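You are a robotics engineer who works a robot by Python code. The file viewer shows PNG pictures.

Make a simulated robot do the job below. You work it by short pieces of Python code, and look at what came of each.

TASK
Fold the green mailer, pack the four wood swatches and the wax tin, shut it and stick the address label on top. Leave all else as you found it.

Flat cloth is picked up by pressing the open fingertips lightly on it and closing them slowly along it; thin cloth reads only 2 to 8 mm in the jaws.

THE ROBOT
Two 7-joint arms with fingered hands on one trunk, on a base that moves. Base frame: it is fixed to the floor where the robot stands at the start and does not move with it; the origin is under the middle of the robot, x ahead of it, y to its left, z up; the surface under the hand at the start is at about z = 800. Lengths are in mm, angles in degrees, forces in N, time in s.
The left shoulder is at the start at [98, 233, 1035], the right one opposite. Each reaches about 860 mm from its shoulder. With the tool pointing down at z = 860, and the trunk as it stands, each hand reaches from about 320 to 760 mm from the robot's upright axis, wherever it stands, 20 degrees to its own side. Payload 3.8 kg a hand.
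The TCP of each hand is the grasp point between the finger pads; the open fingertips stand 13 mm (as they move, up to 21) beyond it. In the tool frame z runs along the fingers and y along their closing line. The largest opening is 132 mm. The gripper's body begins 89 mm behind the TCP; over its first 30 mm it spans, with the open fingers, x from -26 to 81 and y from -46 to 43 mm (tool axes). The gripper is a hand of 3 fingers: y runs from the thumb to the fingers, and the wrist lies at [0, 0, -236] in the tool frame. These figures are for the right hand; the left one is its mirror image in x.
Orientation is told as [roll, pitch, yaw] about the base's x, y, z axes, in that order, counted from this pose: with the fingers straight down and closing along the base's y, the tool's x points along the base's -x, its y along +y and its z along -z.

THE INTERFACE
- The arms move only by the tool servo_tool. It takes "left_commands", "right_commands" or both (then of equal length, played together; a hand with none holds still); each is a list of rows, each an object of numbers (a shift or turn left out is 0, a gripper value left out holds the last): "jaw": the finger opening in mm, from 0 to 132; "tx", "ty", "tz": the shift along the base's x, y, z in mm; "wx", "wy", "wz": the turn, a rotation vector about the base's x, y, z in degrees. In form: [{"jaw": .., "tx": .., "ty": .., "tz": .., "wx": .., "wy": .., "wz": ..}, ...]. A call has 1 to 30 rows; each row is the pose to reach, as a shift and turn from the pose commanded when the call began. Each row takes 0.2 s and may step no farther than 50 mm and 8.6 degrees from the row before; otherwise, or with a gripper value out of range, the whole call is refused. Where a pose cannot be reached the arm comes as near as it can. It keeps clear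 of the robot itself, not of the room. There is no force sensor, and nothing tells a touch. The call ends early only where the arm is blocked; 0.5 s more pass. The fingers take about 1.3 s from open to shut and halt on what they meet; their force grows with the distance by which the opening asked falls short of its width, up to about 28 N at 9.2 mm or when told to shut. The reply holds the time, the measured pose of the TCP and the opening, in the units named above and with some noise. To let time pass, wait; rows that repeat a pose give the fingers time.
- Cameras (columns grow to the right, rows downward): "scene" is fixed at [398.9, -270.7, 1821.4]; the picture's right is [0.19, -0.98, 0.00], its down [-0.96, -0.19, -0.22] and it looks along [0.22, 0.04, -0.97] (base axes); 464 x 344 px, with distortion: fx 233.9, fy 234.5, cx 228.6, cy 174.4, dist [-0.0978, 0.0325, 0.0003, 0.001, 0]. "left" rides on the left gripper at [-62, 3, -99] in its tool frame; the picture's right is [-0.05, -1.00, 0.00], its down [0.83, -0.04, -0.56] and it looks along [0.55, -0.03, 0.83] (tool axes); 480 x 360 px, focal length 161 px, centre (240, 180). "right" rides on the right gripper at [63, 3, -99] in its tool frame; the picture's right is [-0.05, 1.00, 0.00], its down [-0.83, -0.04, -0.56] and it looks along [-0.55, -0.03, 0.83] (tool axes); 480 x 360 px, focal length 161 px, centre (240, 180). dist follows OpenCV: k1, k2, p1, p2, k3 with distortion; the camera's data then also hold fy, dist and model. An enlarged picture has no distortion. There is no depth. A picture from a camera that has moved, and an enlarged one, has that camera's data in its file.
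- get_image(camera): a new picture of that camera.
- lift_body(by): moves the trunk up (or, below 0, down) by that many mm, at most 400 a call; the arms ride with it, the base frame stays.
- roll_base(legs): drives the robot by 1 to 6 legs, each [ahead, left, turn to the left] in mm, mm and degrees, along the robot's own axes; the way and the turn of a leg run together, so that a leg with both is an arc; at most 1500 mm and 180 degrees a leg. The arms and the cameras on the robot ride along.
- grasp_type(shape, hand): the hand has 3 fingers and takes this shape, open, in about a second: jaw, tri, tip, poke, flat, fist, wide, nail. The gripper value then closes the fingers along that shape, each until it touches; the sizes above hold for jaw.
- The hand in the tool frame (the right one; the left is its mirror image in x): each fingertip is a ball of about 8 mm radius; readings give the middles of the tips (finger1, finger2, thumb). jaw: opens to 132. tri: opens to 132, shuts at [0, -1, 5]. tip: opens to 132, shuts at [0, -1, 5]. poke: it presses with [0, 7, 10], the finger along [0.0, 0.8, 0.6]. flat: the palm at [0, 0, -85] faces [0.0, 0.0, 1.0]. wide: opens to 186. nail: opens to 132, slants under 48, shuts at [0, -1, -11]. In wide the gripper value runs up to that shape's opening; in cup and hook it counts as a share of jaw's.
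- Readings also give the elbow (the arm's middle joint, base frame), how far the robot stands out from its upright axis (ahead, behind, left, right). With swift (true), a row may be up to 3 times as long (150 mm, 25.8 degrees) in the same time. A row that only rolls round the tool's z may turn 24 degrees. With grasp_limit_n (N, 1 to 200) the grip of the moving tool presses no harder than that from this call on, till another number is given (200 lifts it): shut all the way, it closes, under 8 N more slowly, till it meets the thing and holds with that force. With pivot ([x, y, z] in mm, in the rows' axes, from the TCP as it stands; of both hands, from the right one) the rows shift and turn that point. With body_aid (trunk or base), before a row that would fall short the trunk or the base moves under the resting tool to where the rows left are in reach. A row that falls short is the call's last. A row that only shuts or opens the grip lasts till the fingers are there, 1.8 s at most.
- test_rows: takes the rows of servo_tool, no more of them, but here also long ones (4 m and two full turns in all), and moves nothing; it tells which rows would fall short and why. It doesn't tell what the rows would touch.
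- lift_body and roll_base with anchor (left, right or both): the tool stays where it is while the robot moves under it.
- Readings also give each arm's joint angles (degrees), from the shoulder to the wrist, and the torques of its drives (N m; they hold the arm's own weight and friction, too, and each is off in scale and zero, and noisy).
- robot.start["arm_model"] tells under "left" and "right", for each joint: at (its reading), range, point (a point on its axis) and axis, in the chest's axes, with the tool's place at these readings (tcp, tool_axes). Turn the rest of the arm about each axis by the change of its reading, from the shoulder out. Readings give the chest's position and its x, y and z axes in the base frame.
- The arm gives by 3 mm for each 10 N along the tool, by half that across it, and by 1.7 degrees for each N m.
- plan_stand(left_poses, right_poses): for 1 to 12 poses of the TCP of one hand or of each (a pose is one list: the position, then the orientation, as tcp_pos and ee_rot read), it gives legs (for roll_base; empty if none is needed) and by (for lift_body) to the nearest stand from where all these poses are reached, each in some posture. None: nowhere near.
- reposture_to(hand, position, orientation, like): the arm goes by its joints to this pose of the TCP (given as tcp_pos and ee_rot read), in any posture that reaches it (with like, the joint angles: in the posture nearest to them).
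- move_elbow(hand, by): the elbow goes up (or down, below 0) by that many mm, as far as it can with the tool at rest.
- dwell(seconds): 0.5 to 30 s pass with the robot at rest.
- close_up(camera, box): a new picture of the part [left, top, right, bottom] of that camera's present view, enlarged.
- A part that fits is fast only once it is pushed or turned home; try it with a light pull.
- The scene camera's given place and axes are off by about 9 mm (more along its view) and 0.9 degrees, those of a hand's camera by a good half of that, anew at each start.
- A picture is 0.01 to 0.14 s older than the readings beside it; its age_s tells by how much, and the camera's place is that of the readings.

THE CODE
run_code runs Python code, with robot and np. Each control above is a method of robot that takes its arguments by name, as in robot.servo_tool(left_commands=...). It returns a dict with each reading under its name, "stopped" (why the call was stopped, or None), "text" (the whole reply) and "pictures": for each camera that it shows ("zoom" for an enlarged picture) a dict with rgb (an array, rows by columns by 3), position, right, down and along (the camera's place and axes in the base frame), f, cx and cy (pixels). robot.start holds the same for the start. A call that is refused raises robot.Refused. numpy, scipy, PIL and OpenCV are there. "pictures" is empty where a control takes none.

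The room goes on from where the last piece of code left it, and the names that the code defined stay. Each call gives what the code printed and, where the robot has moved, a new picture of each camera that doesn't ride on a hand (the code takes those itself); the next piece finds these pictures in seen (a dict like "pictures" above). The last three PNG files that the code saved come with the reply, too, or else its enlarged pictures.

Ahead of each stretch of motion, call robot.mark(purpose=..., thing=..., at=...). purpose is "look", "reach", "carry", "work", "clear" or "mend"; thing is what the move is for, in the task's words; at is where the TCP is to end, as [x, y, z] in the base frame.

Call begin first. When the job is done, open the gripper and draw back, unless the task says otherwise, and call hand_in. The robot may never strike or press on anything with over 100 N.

Request:
begin()

```text
The code runs in /workdir/runs/start0.
time: 0.0
left_tcp_pos: [433.8, 67.0, 1027.1]
left_ee_rot: [0.0, 0.0, 0.1]
left_finger_gap: 131.8
left_shape: jaw
left_fingertips: [[-12.1, 74.0, 5.5], [11.8, 73.7, 4.4], [0.3, -75.3, 3.6]]
left_joint angles: [133.8, 53.9, -58.5, 101.5, -65.6, 110.6, -5.2]
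left_joint torques: [13.64, 3.97, 5.78, -0.87, 0.03, 0.13, 0.07]
left_elbow: [381.1, 337.1, 1145.1]
right_tcp_pos: [349.9, -389.6, 972.7]
right_ee_rot: [0.1, 0.0, 0.0]
right_finger_gap: 132.0
right_shape: jaw
right_fingertips: [[12.0, 74.2, 5.0], [-11.4, 73.7, 5.6], [-0.6, -75.0, 4.3]]
right_joint angles: [20.9, 100.0, 45.0, 118.4, 114.8, -115.2, -46.0]
right_joint torques: [4.33, 10.75, 5.09, -1.88, 0.12, -0.01, 0.07]
right_elbow: [137.8, -553.6, 1072.2]
trunk travel left (down, up): [-325.0, 157.0]
robot x, y, heading: [0.5, 1.1, 0.0]
stands out: [521.0, 283.0, 406.0, 622.0]
chest position: [50.6, -0.2, 1024.9]
chest axes: [[0.8578, 0.0, -0.514], [0.0, 1.0, 0.0], [0.514, 0.0, 0.8578]]
at 0 s; pictures: scene
```

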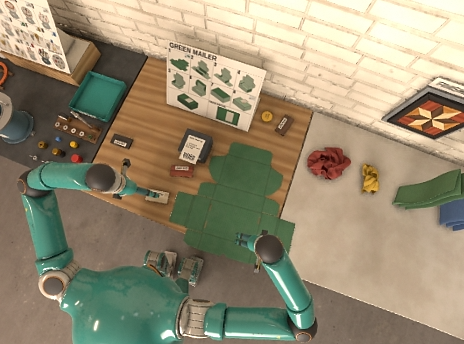

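```python
from PIL import Image
print(robot.start.keys())
def save(p,name,scale=1):
    im=Image.fromarray(p['rgb'])
    if scale!=1: im=im.resize((int(im.width*scale),int(im.height*scale)),Image.LANCZOS)
    im.save(name)
r=robot.close_up(camera='scene',box=[155,35,275,135]); p=r['pictures']['zoom']; print(p['rgb'].shape,{k:v for k,v in p.items() if k!='rgb'}); save(p,'a.png',2)
r=robot.close_up(camera='scene',box=[160,130,310,275]); p=r['pictures']['zoom']; print(p['rgb'].shape); save(p,'b.png',2)
r=robot.close_up(camera='scene',box=[90,90,230,220]); p=r['pictures']['zoom']; save(p,'c.png',2)
print(robot.start['arm_model'])
```

```text
dict_keys(['stopped', 'text', 'time', 'left_tcp_pos', 'left_ee_rot', 'left_finger_gap', 'left_shape', 'left_fingertips', 'left_joint angles', 'left_joint torques', 'left_elbow', 'right_tcp_pos', 'right_ee_rot', 'right_finger_gap', 'right_shape', 'right_fingertips', 'right_joint angles', 'right_joint torques', 'right_elbow', 'trunk travel left (down, up)', 'robot x, y, heading', 'stands out', 'chest position', 'chest axes', 'pictures', 'arm_model'])
(348, 464, 3) {'position': array([ 398.9, -270.7, 1821.4]), 'right': array([ 0.1921, -0.9814,  0.    ]), 'down': array([-0.9566, -0.1872, -0.2233]), 'along': array([ 0.2191,  0.0429, -0.9747]), 'f': 770.8, 'cx': 279.6, 'cy': 477.8, 'age_s': 0.053}
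(348, 464, 3)
{'left': {'at': [133.8, 53.88, -58.52, 101.45, -65.64, 110.57, -5.16], 'range': [[-66.0, 170.0], [-23.0, 147.0], [-147.0, 147.0], [2.0, 144.0], [-164.0, 164.0], [-115.0, 115.0], [-172.0, 172.0]], 'point': [[20.0, 173.9, 0.0], [34.7, 232.7, 33.0], [90.7, 272.0, 101.3], [221.5, 338.1, 275.5], [228.0, 256.0, 331.7], [206.0, 67.4, 401.5], [234.3, 67.4, 354.3]], 'axis': [[0.0, -0.9553, -0.2955], [-0.6921, -0.2133, 0.6896], [-0.5788, -0.4068, -0.7068], [0.8154, -0.282, -0.5055], [0.1087, 0.9324, -0.3448], [0.8542, 0.0898, 0.5121], [-0.5142, 0.0002, 0.8577]], 'slides': [False, False, False, False, False, False, False], 'tcp': [327.5, 67.3, 198.8], 'tool_axes': [[-0.8577, 0.0001, -0.5142], [0.0002, 1.0, -0.0001], [0.5142, -0.0002, -0.8577]]}, 'right': {'at': [20.87, 99.99, 45.02, 118.38, 114.83, -115.17, -46.01], 'range': [[-66.0, 170.0], [-23.0, 147.0], [-147.0, 147.0], [2.0, 144.0], [-164.0, 164.0], [-115.0, 115.0], [-172.0, 172.0]], 'point': [[20.0, -173.9, 0.0], [27.3, -242.5, 1.3], [31.6, -337.5, 18.8], [53.8, -553.8, 86.1], [93.1, -517.0, 170.0], [161.9, -389.8, 311.6], [190.2, -389.8, 264.5]], 'axis': [[0.0, -0.9553, 0.2955], [-0.9344, -0.1053, -0.3403], [0.0447, -0.9824, 0.1813], [-0.9108, 0.0345, 0.4115], [0.3399, 0.6284, 0.6996], [0.5953, -0.7197, 0.3572], [0.5144, -0.0002, -0.8576]], 'slides': [False, False, False, False, False, False, False], 'tcp': [283.5, -389.8, 109.0], 'tool_axes': [[-0.8576, 0.0004, -0.5144], [0.0004, 1.0, 0.0], [0.5144, -0.0002, -0.8576]]}}
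at 0 s; pictures: a.png, b.png, c.png
```

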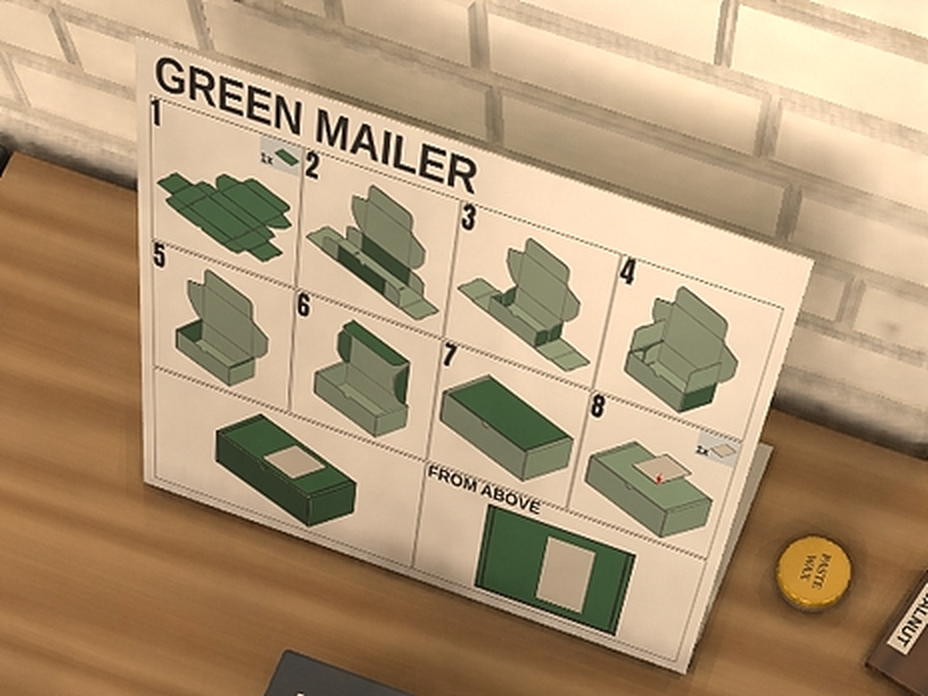

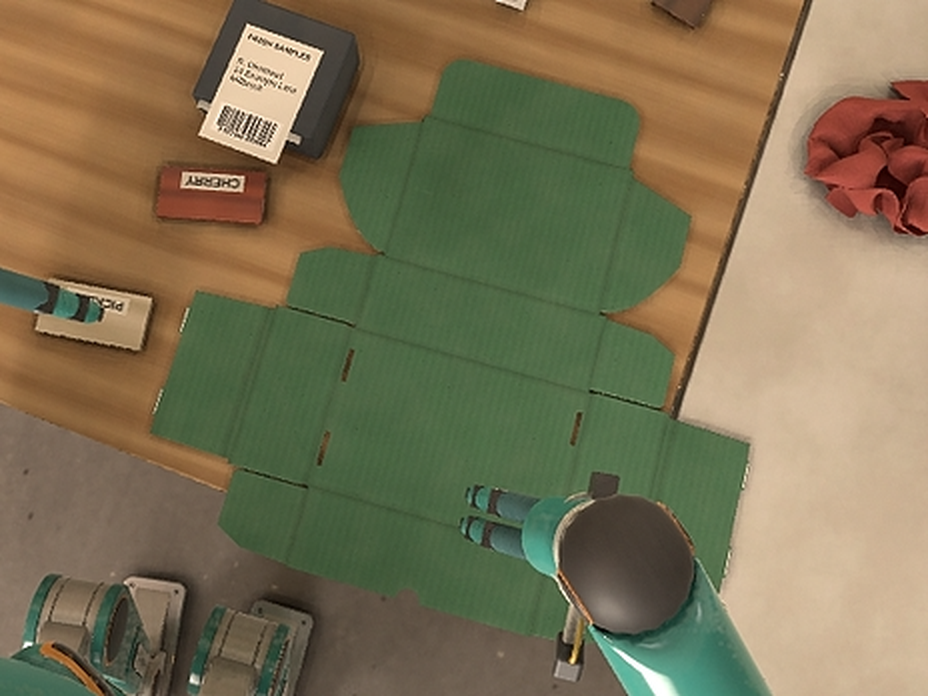

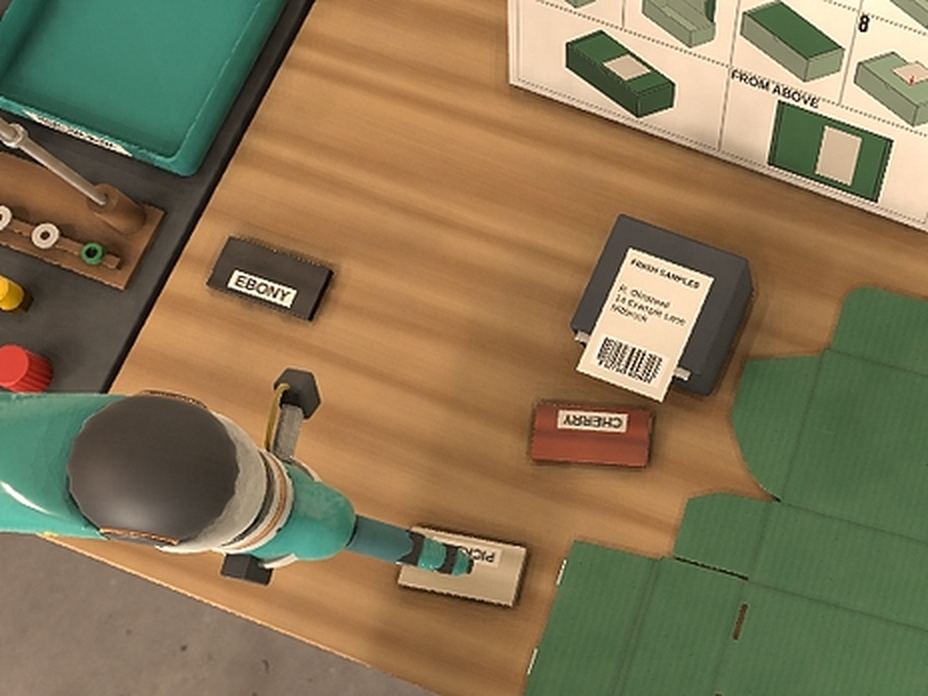

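```python
ims=[]
r=robot.close_up(camera='scene',box=[165,50,225,95]); save(r['pictures']['zoom'],'a.png',2.5)
r=robot.close_up(camera='scene',box=[205,58,265,103]); save(r['pictures']['zoom'],'b.png',2.5)
r=robot.close_up(camera='scene',box=[200,85,260,130]); save(r['pictures']['zoom'],'c.png',2.5)
```

```text
at 0 s; pictures: a.png, b.png, c.png
```

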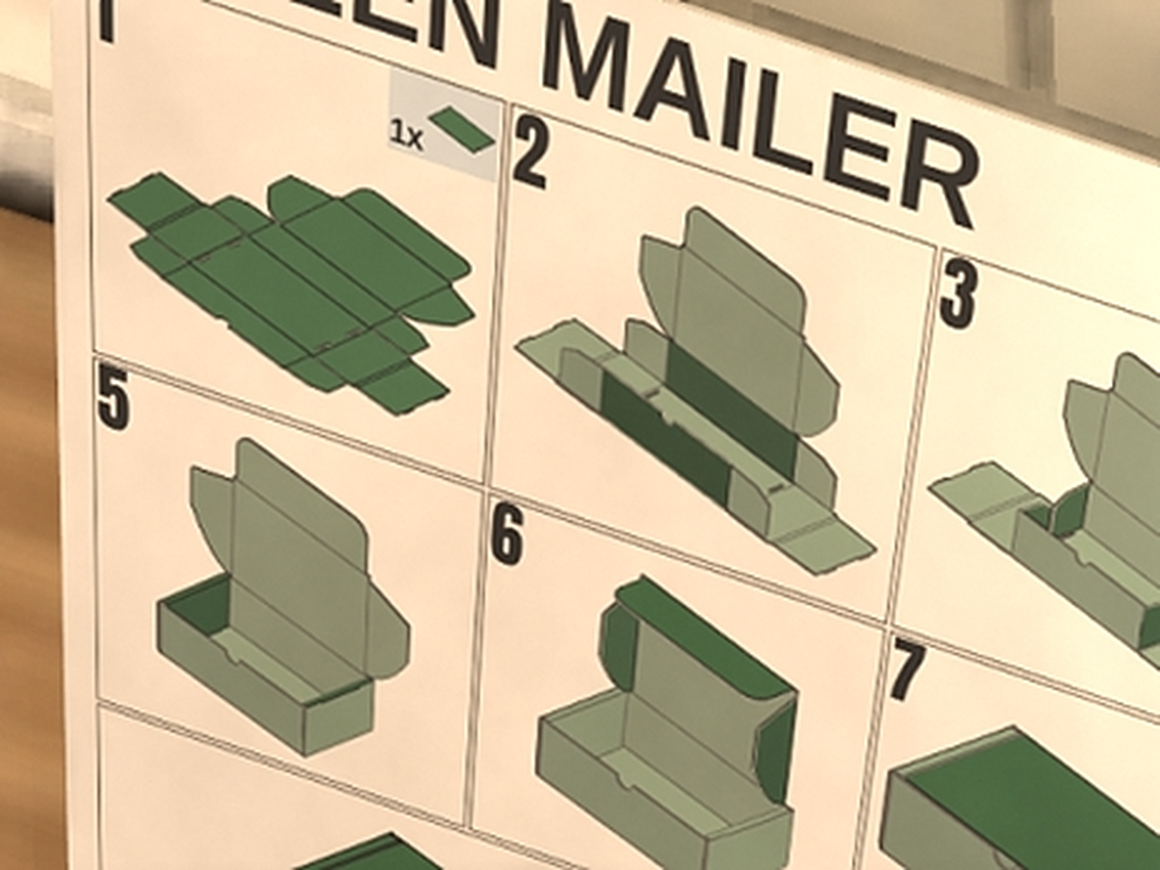

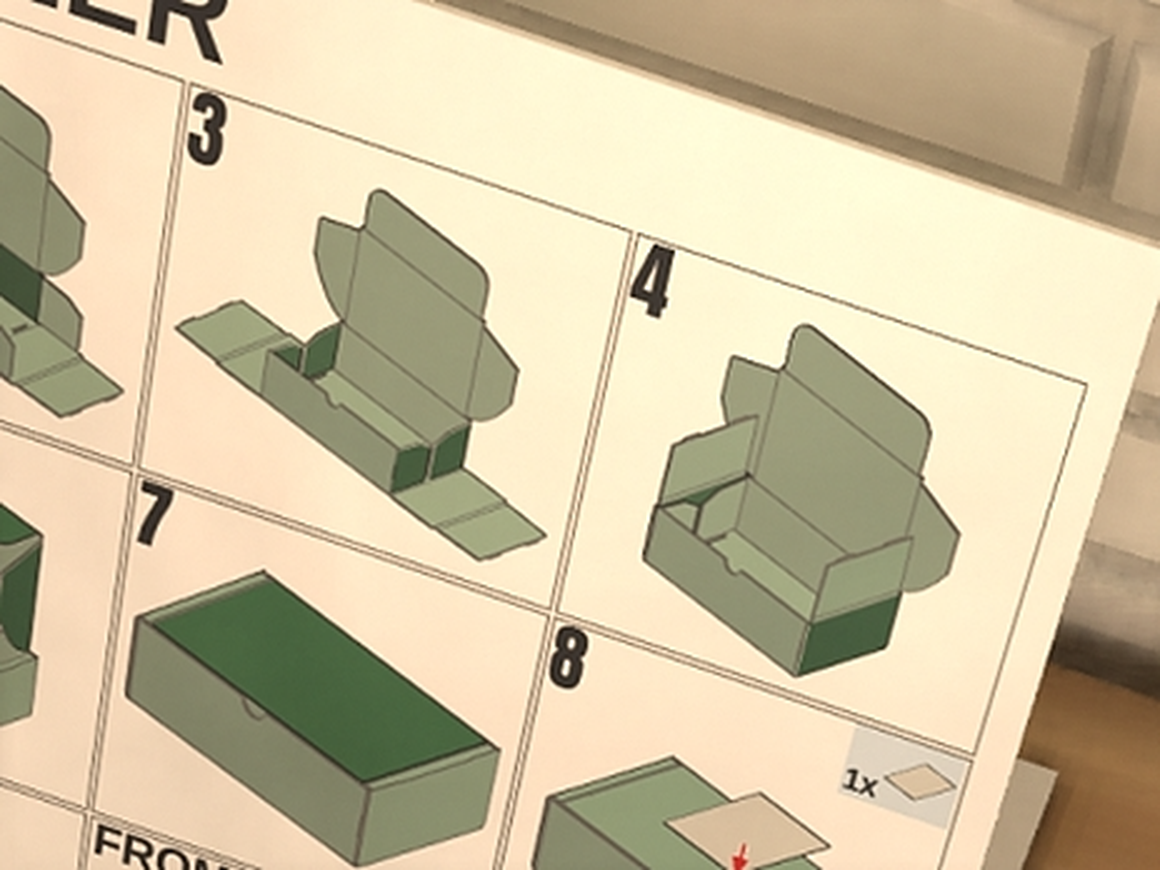

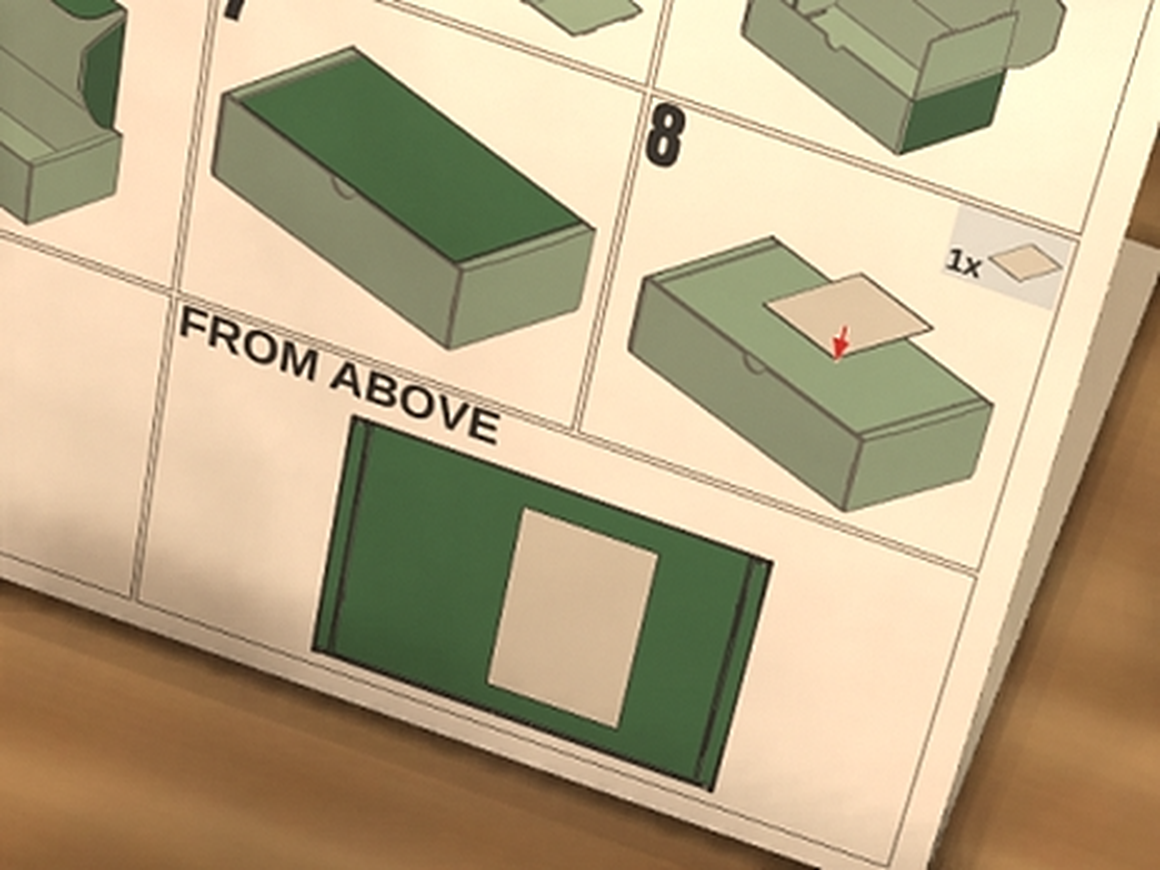

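```python
for c in ['left','right']:
    r=robot.get_image(camera=c); p=r['pictures'][c]; save(p,c+'.png',2); print({k:v for k,v in p.items() if k!='rgb'})
r=robot.get_image(camera='scene'); p=r['pictures']['scene']; save(p,'s.png',3); print({k:v for k,v in p.items() if k!='rgb'})
```

```text
{'position': array([ 497.1,   71.7, 1125.1]), 'right': array([ 5.090e-02, -9.987e-01, -4.000e-04]), 'down': array([-0.8308, -0.0426,  0.5549]), 'along': array([-0.5543, -0.0279, -0.8319]), 'f': 160.6, 'cx': 240.0, 'cy': 180.0, 'age_s': 0.029}
{'position': array([ 286.7, -385.5, 1072.4]), 'right': array([ 5.180e-02,  9.986e-01, -4.000e-04]), 'down': array([ 0.8312, -0.0429,  0.5543]), 'along': array([ 0.5536, -0.029 , -0.8323]), 'f': 160.6, 'cx': 240.0, 'cy': 180.0, 'age_s': 0.035}
{'position': array([ 398.9, -270.7, 1821.4]), 'right': array([ 0.1921, -0.9814,  0.    ]), 'down': array([-0.9566, -0.1872, -0.2233]), 'along': array([ 0.2191,  0.0429, -0.9747]), 'f': 233.9, 'cx': 228.6, 'cy': 174.4, 'fy': 234.5, 'dist': array([-0.0978,  0.0325,  0.0003,  0.001 ,  0.    ]), 'model': 'radial', 'age_s': 0.053}
at 0 s; pictures: left.png, right.png, s.png
```

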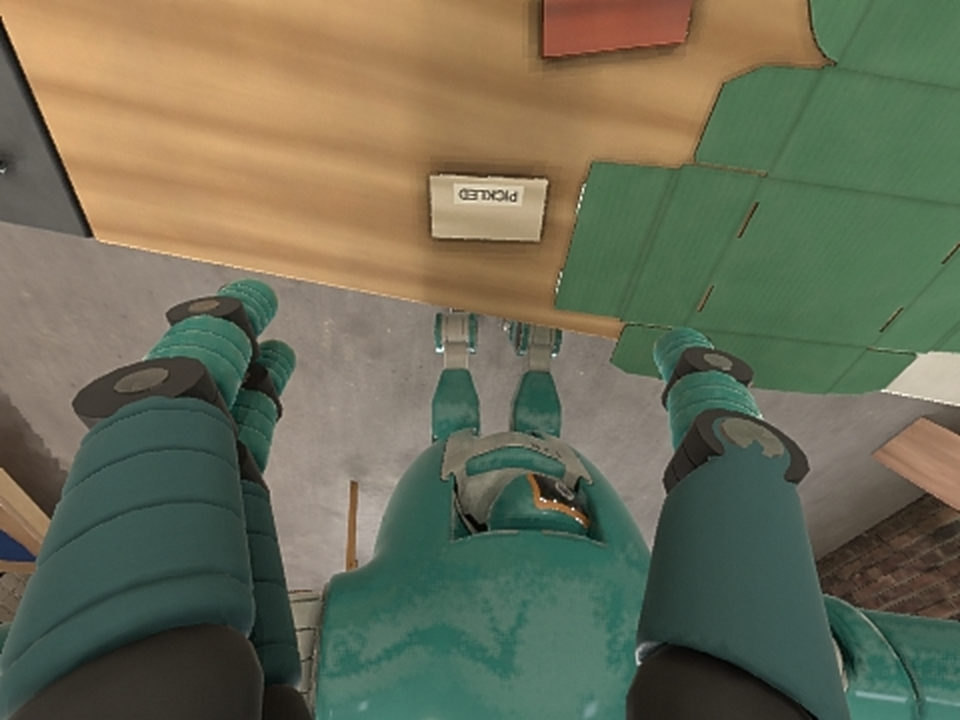

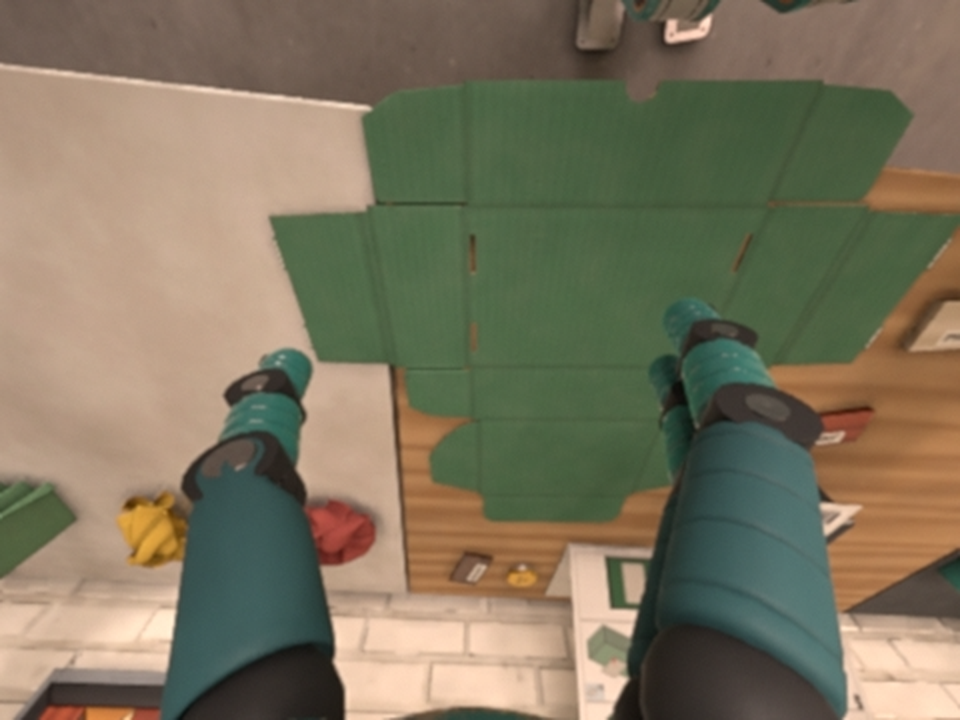

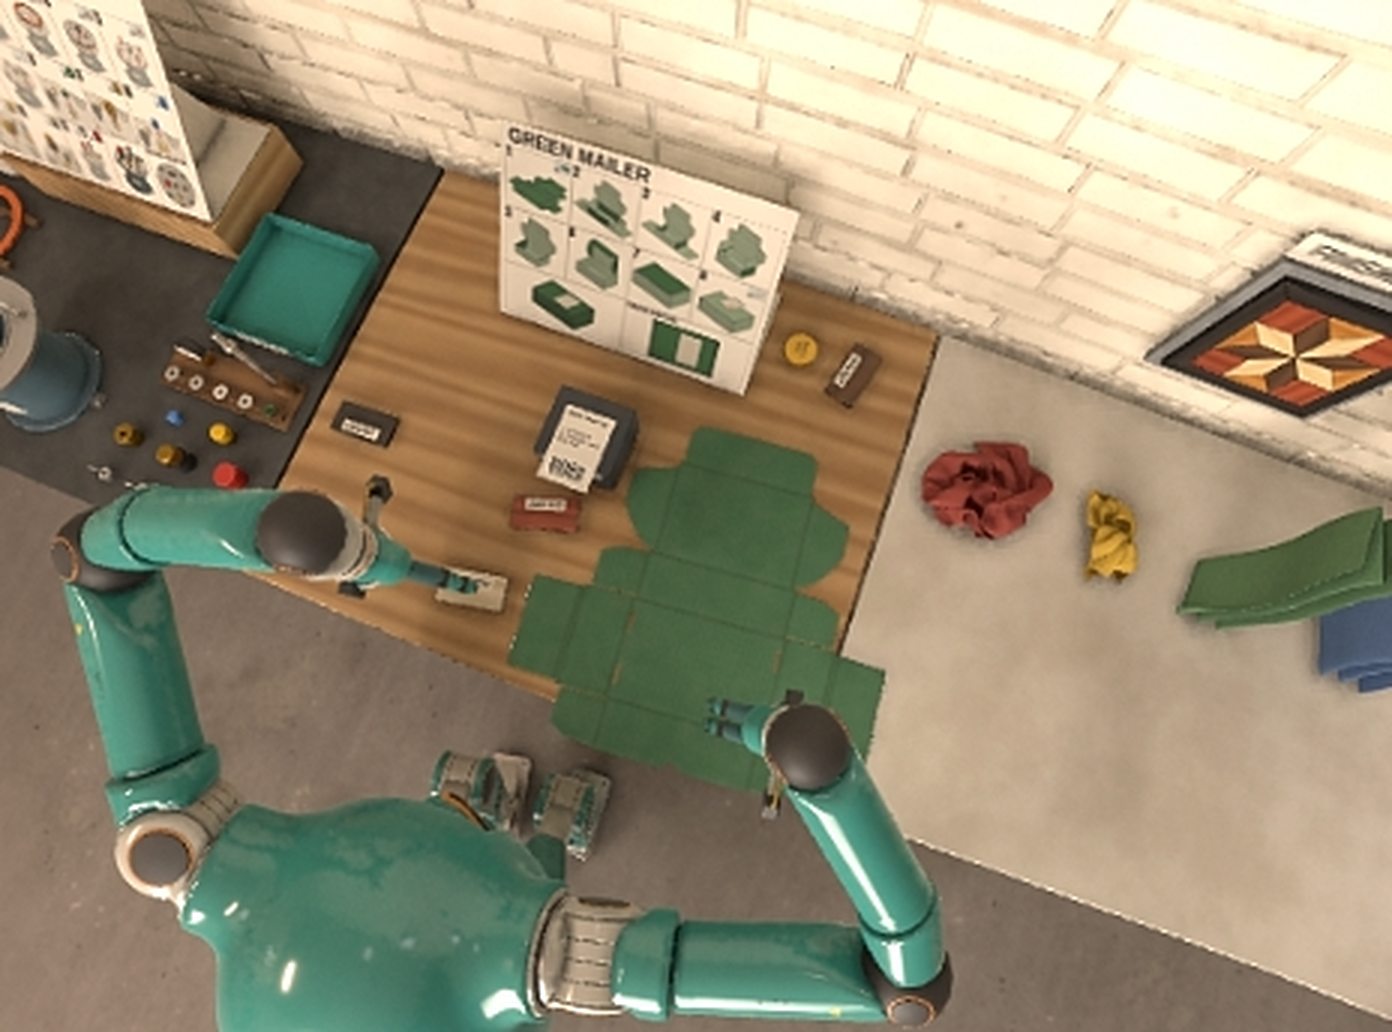

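```python
import cv2
from PIL import ImageDraw
from scipy.spatial.transform import Rotation as Rot
def proj(p,P):
    P=np.asarray(P,float); d=P-p['position']
    x=d@p['right']; y=d@p['down']; z=d@p['along']
    x=x/z; y=y/z
    if 'dist' in p and p['dist'] is not None:
        k1,k2,p1,p2,k3=p['dist']; r2=x*x+y*y
        rad=1+k1*r2+k2*r2**2+k3*r2**3
        x,y=x*rad+2*p1*x*y+p2*(r2+2*x*x), y*rad+p1*(r2+2*y*y)+2*p2*x*y
    u=p['f']*x+p['cx']; v=p.get('fy',p['f'])*y+p['cy']
    u=np.where(z>0,u,-1e4)
    return np.stack([u,v],-1)
def ray(p,u,v):
    x=(u-p['cx'])/p['f']; y=(v-p['cy'])/p.get('fy',p['f'])
    if 'dist' in p and p['dist'] is not None:
        xy=cv2.undistortPoints(np.array([[[x,y]]],float),np.eye(3),np.array(p['dist']))[0,0]; x,y=xy
    d=p['along']+x*p['right']+y*p['down']; return d/np.linalg.norm(d)
def hit(p,u,v,z):
    d=ray(p,u,v); return p['position']+d*(z-p['position'][2])/d[2]
def ortho(p,z,xr,yr,s=2,grid=50):
    # up = +x, left=+y
    xs=np.arange(xr[1],xr[0],-1/s); ys=np.arange(yr[1],yr[0],-1/s)
    X,Y=np.meshgrid(xs,ys,indexing='ij'); P=np.stack([X,Y,np.full_like(X,z)],-1)
    uv=proj(p,P).astype(np.float32)
    im=cv2.remap(p['rgb'],uv[...,0]-0.0,uv[...,1]-0.0,cv2.INTER_CUBIC)
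    im=Image.fromarray(im); d=ImageDraw.Draw(im)
    if grid:
        for x in np.arange(np.ceil(xr[0]/grid)*grid,xr[1],grid):
            v=(xr[1]-x)*s; d.text((2,v-10),str(int(x)),fill=(255,255,0))
            for y in np.arange(np.ceil(yr[0]/grid)*grid,yr[1],grid):
                u=(yr[1]-y)*s; d.line([u-3,v,u+3,v],fill=(255,255,0)); d.line([u,v-3,u,v+3],fill=(255,255,0))
        for y in np.arange(np.ceil(yr[0]/grid)*grid,yr[1],grid):
            u=(yr[1]-y)*s; d.text((u+2,2),str(int(y)),fill=(255,255,0))
    return im
def zoom(cam,box):
    return robot.close_up(camera=cam,box=list(box))['pictures']['zoom']
def img(cam): return robot.get_image(camera=cam)['pictures'][cam]
S0=img('scene'); L0=img('left'); R0=img('right')
Z0=zoom('scene',[160,130,310,275])
ortho(Z0,802,(250,850),(-600,50),1.7).save('a.png')
ortho(R0,802,(250,850),(-600,50),1.7).save('b.png')
ortho(L0,802,(250,850),(-600,50),1.7).save('c.png')
```

```text
at 0 s; pictures: a.png, b.png, c.png
```

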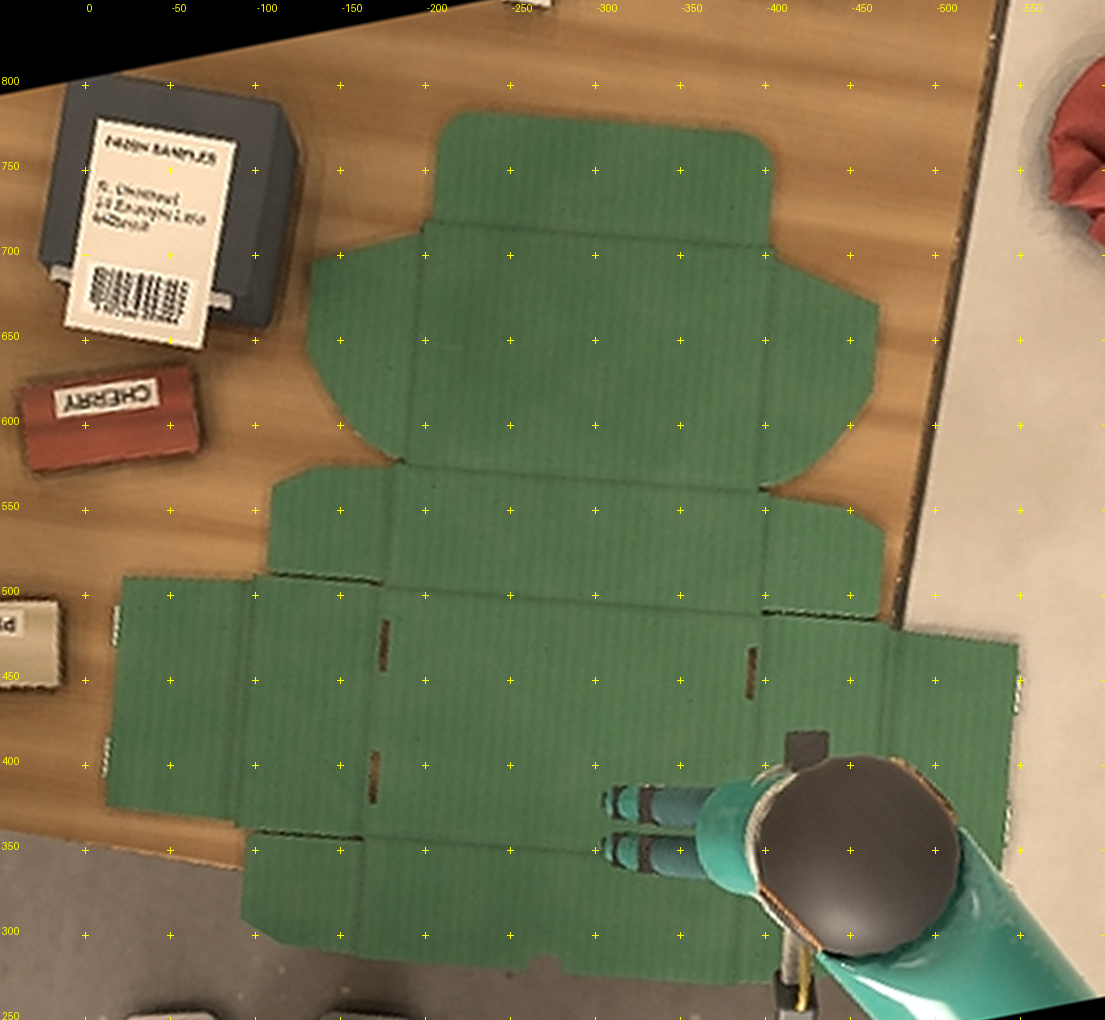

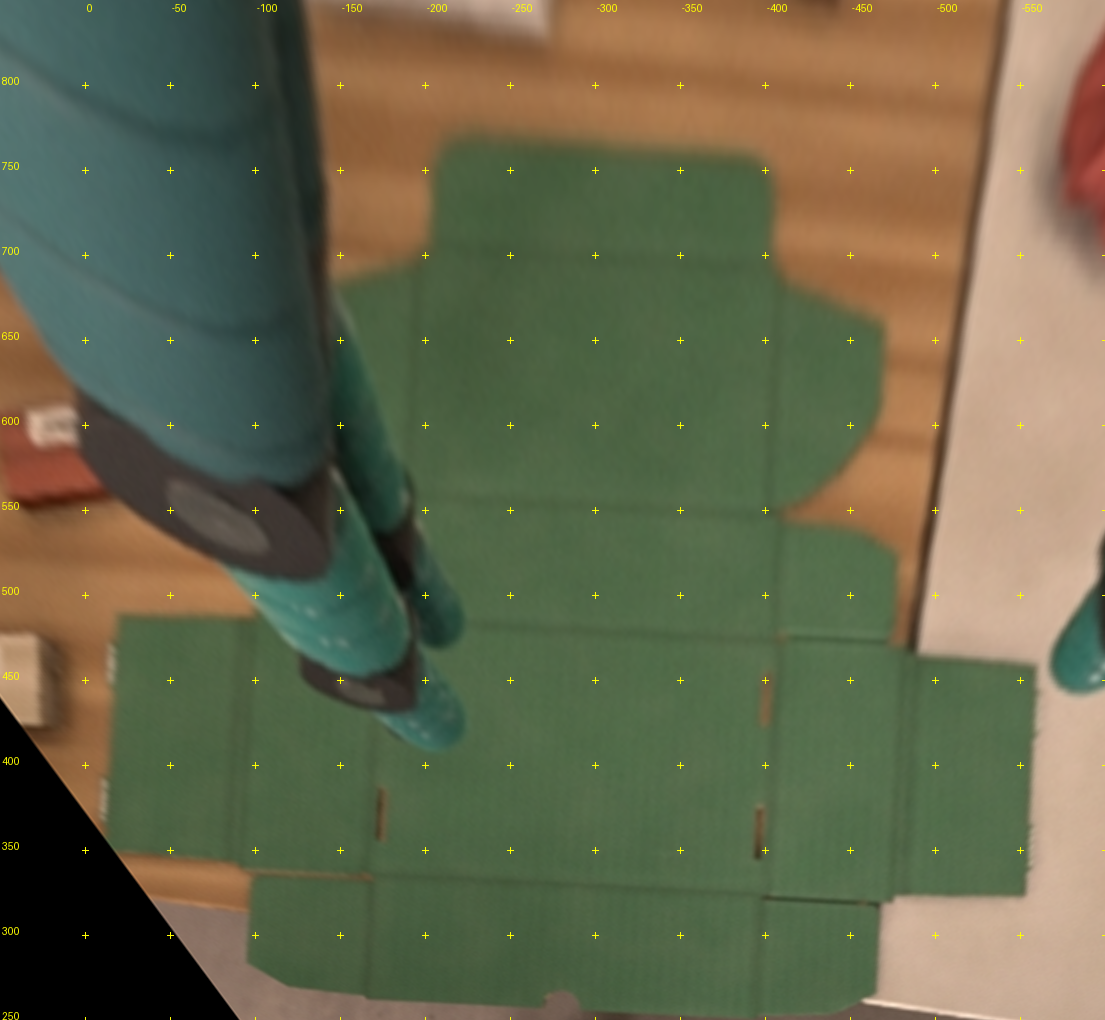

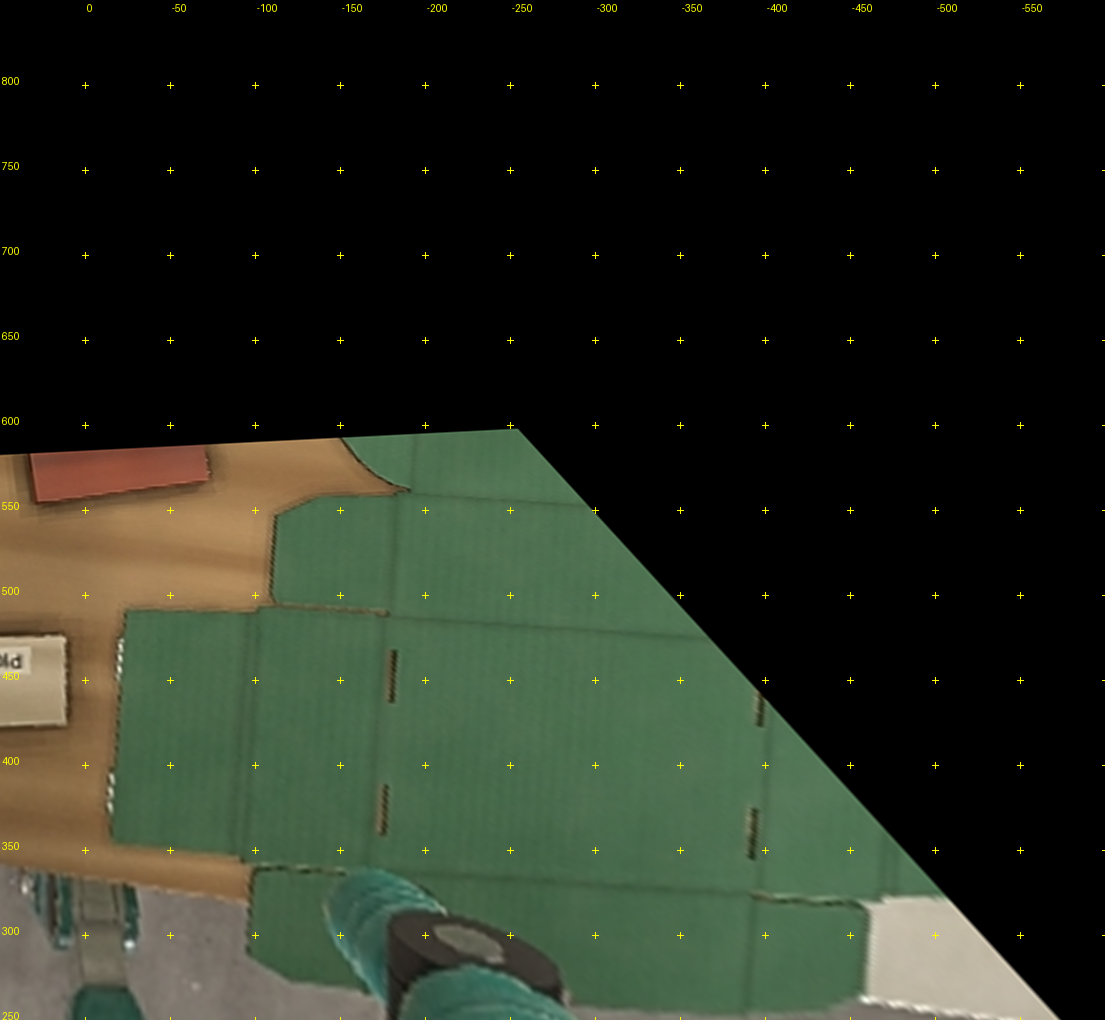

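```python
save(zoom('left',[265,70,385,160]),'a.png',2.2)
save(zoom('left',[300,140,420,230]),'b.png',2.2)
save(zoom('right',[90,140,210,230]),'c.png',2.2)
```

```text
at 0 s; pictures: a.png, b.png, c.png
```

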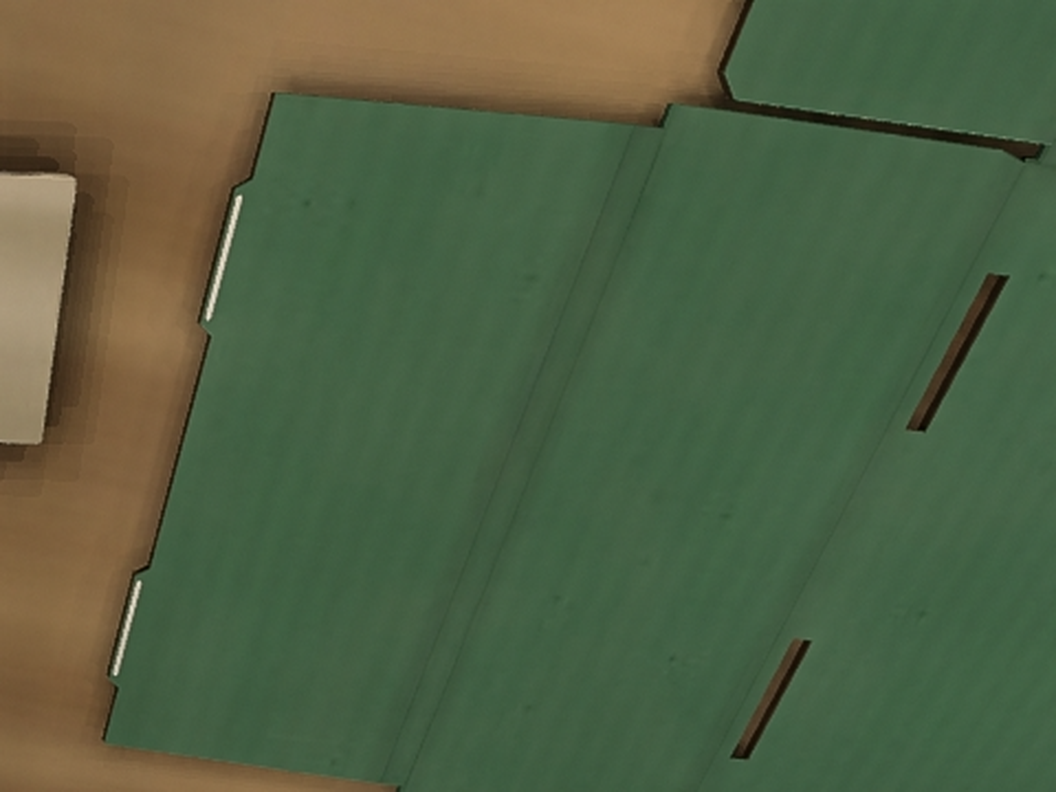

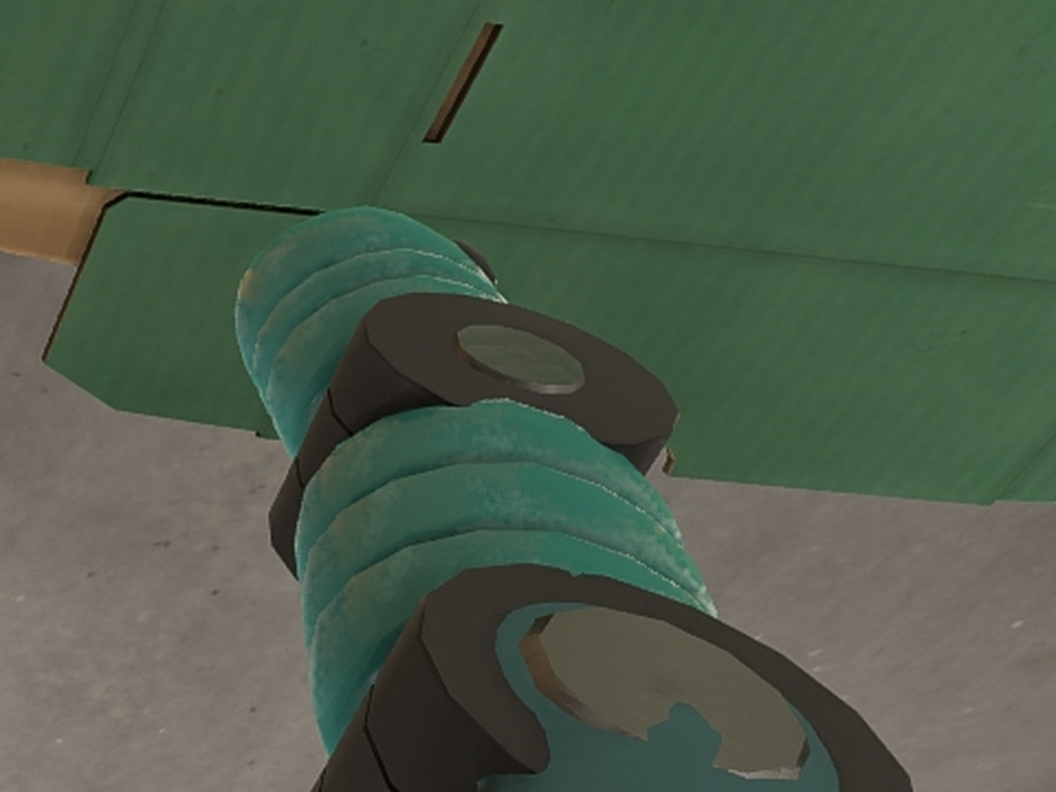

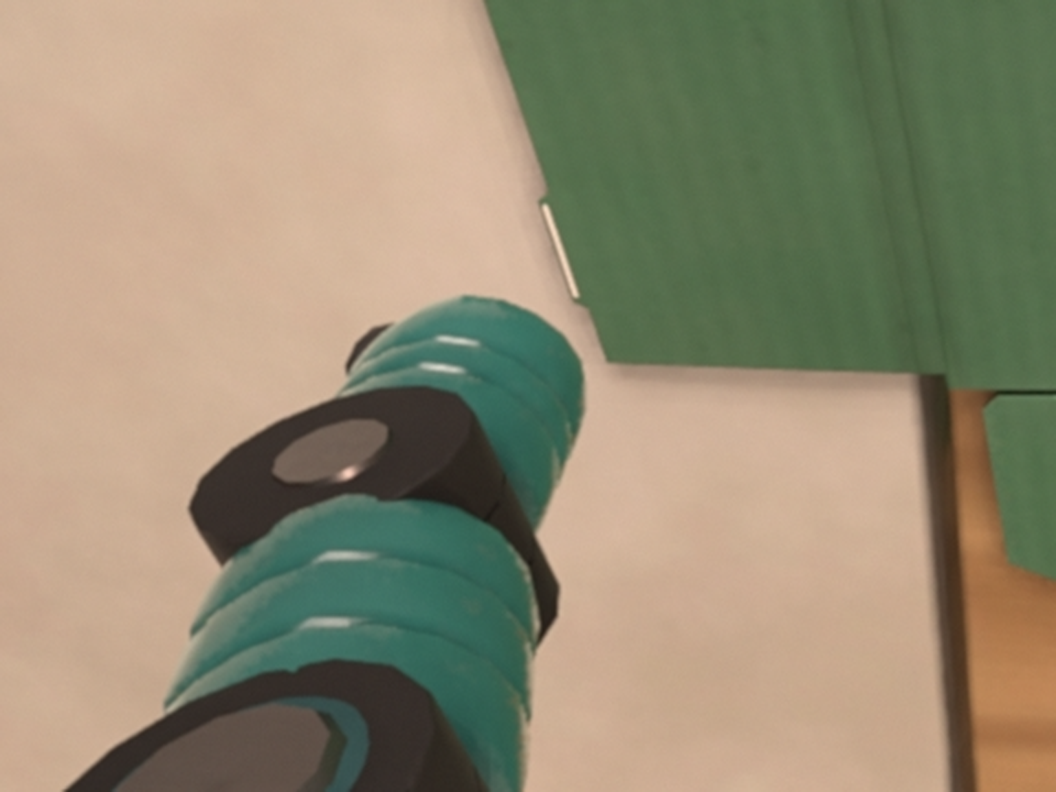

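```python
def ortho_multi(ps,z,xr,yr,s=2,grid=50):
    xs=np.arange(xr[1],xr[0],-1/s); ys=np.arange(yr[1],yr[0],-1/s)
    X,Y=np.meshgrid(xs,ys,indexing='ij'); P=np.stack([X,Y,np.full_like(X,z)],-1)
    out=np.zeros(X.shape+(3,),np.uint8)
    for p in ps:
        uv=proj(p,P).astype(np.float32); h,w=p['rgb'].shape[:2]
        m=(uv[...,0]>1)&(uv[...,0]<w-2)&(uv[...,1]>1)&(uv[...,1]<h-2)
        im=cv2.remap(p['rgb'],uv[...,0],uv[...,1],cv2.INTER_CUBIC); out[m]=im[m]
    im=Image.fromarray(out); d=ImageDraw.Draw(im)
    if grid:
        for x in np.arange(np.ceil(xr[0]/grid)*grid,xr[1],grid):
            v=(xr[1]-x)*s; d.text((2,v-10),str(int(x)),fill=(255,255,0))
            for y in np.arange(np.ceil(yr[0]/grid)*grid,yr[1],grid):
                u=(yr[1]-y)*s; d.line([u-3,v,u+3,v],fill=(255,255,0)); d.line([u,v-3,u,v+3],fill=(255,255,0))
        for y in np.arange(np.ceil(yr[0]/grid)*grid,yr[1],grid):
            u=(yr[1]-y)*s; d.text((u+2,2),str(int(y)),fill=(255,255,0))
    return im
def tiles(cam,box,w):
    h=w*0.75; out=[]
    nx=int(np.ceil((box[2]-box[0]-w)/(w*0.92)))+1; ny=int(np.ceil((box[3]-box[1]-h)/(h*0.92)))+1
    for v in np.linspace(box[1],box[3]-h,max(ny,1)):
        for u in np.linspace(box[0],box[2]-w,max(nx,1)):
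            out.append(zoom(cam,[int(u),int(v),int(u+w),int(v+h)]))
    return out
import time
t=time.time()
TS=tiles('scene',[160,130,305,275],76)
TL=tiles('left',[200,0,480,200],120)
TR=tiles('right',[120,30,480,300],120)
print(len(TS),len(TL),len(TR),time.time()-t)
ortho_multi([S0]+TS,802,(230,800),(-570,10),2).save('a.png')
ortho_multi([R0]+TR,802,(230,800),(-570,10),2).save('b.png')
ortho_multi([L0]+TL,802,(230,800),(-570,10),2).save('c.png')
```

```text
6 9 16 20.44599676132202
at 0 s; pictures: a.png, b.png, c.png
```

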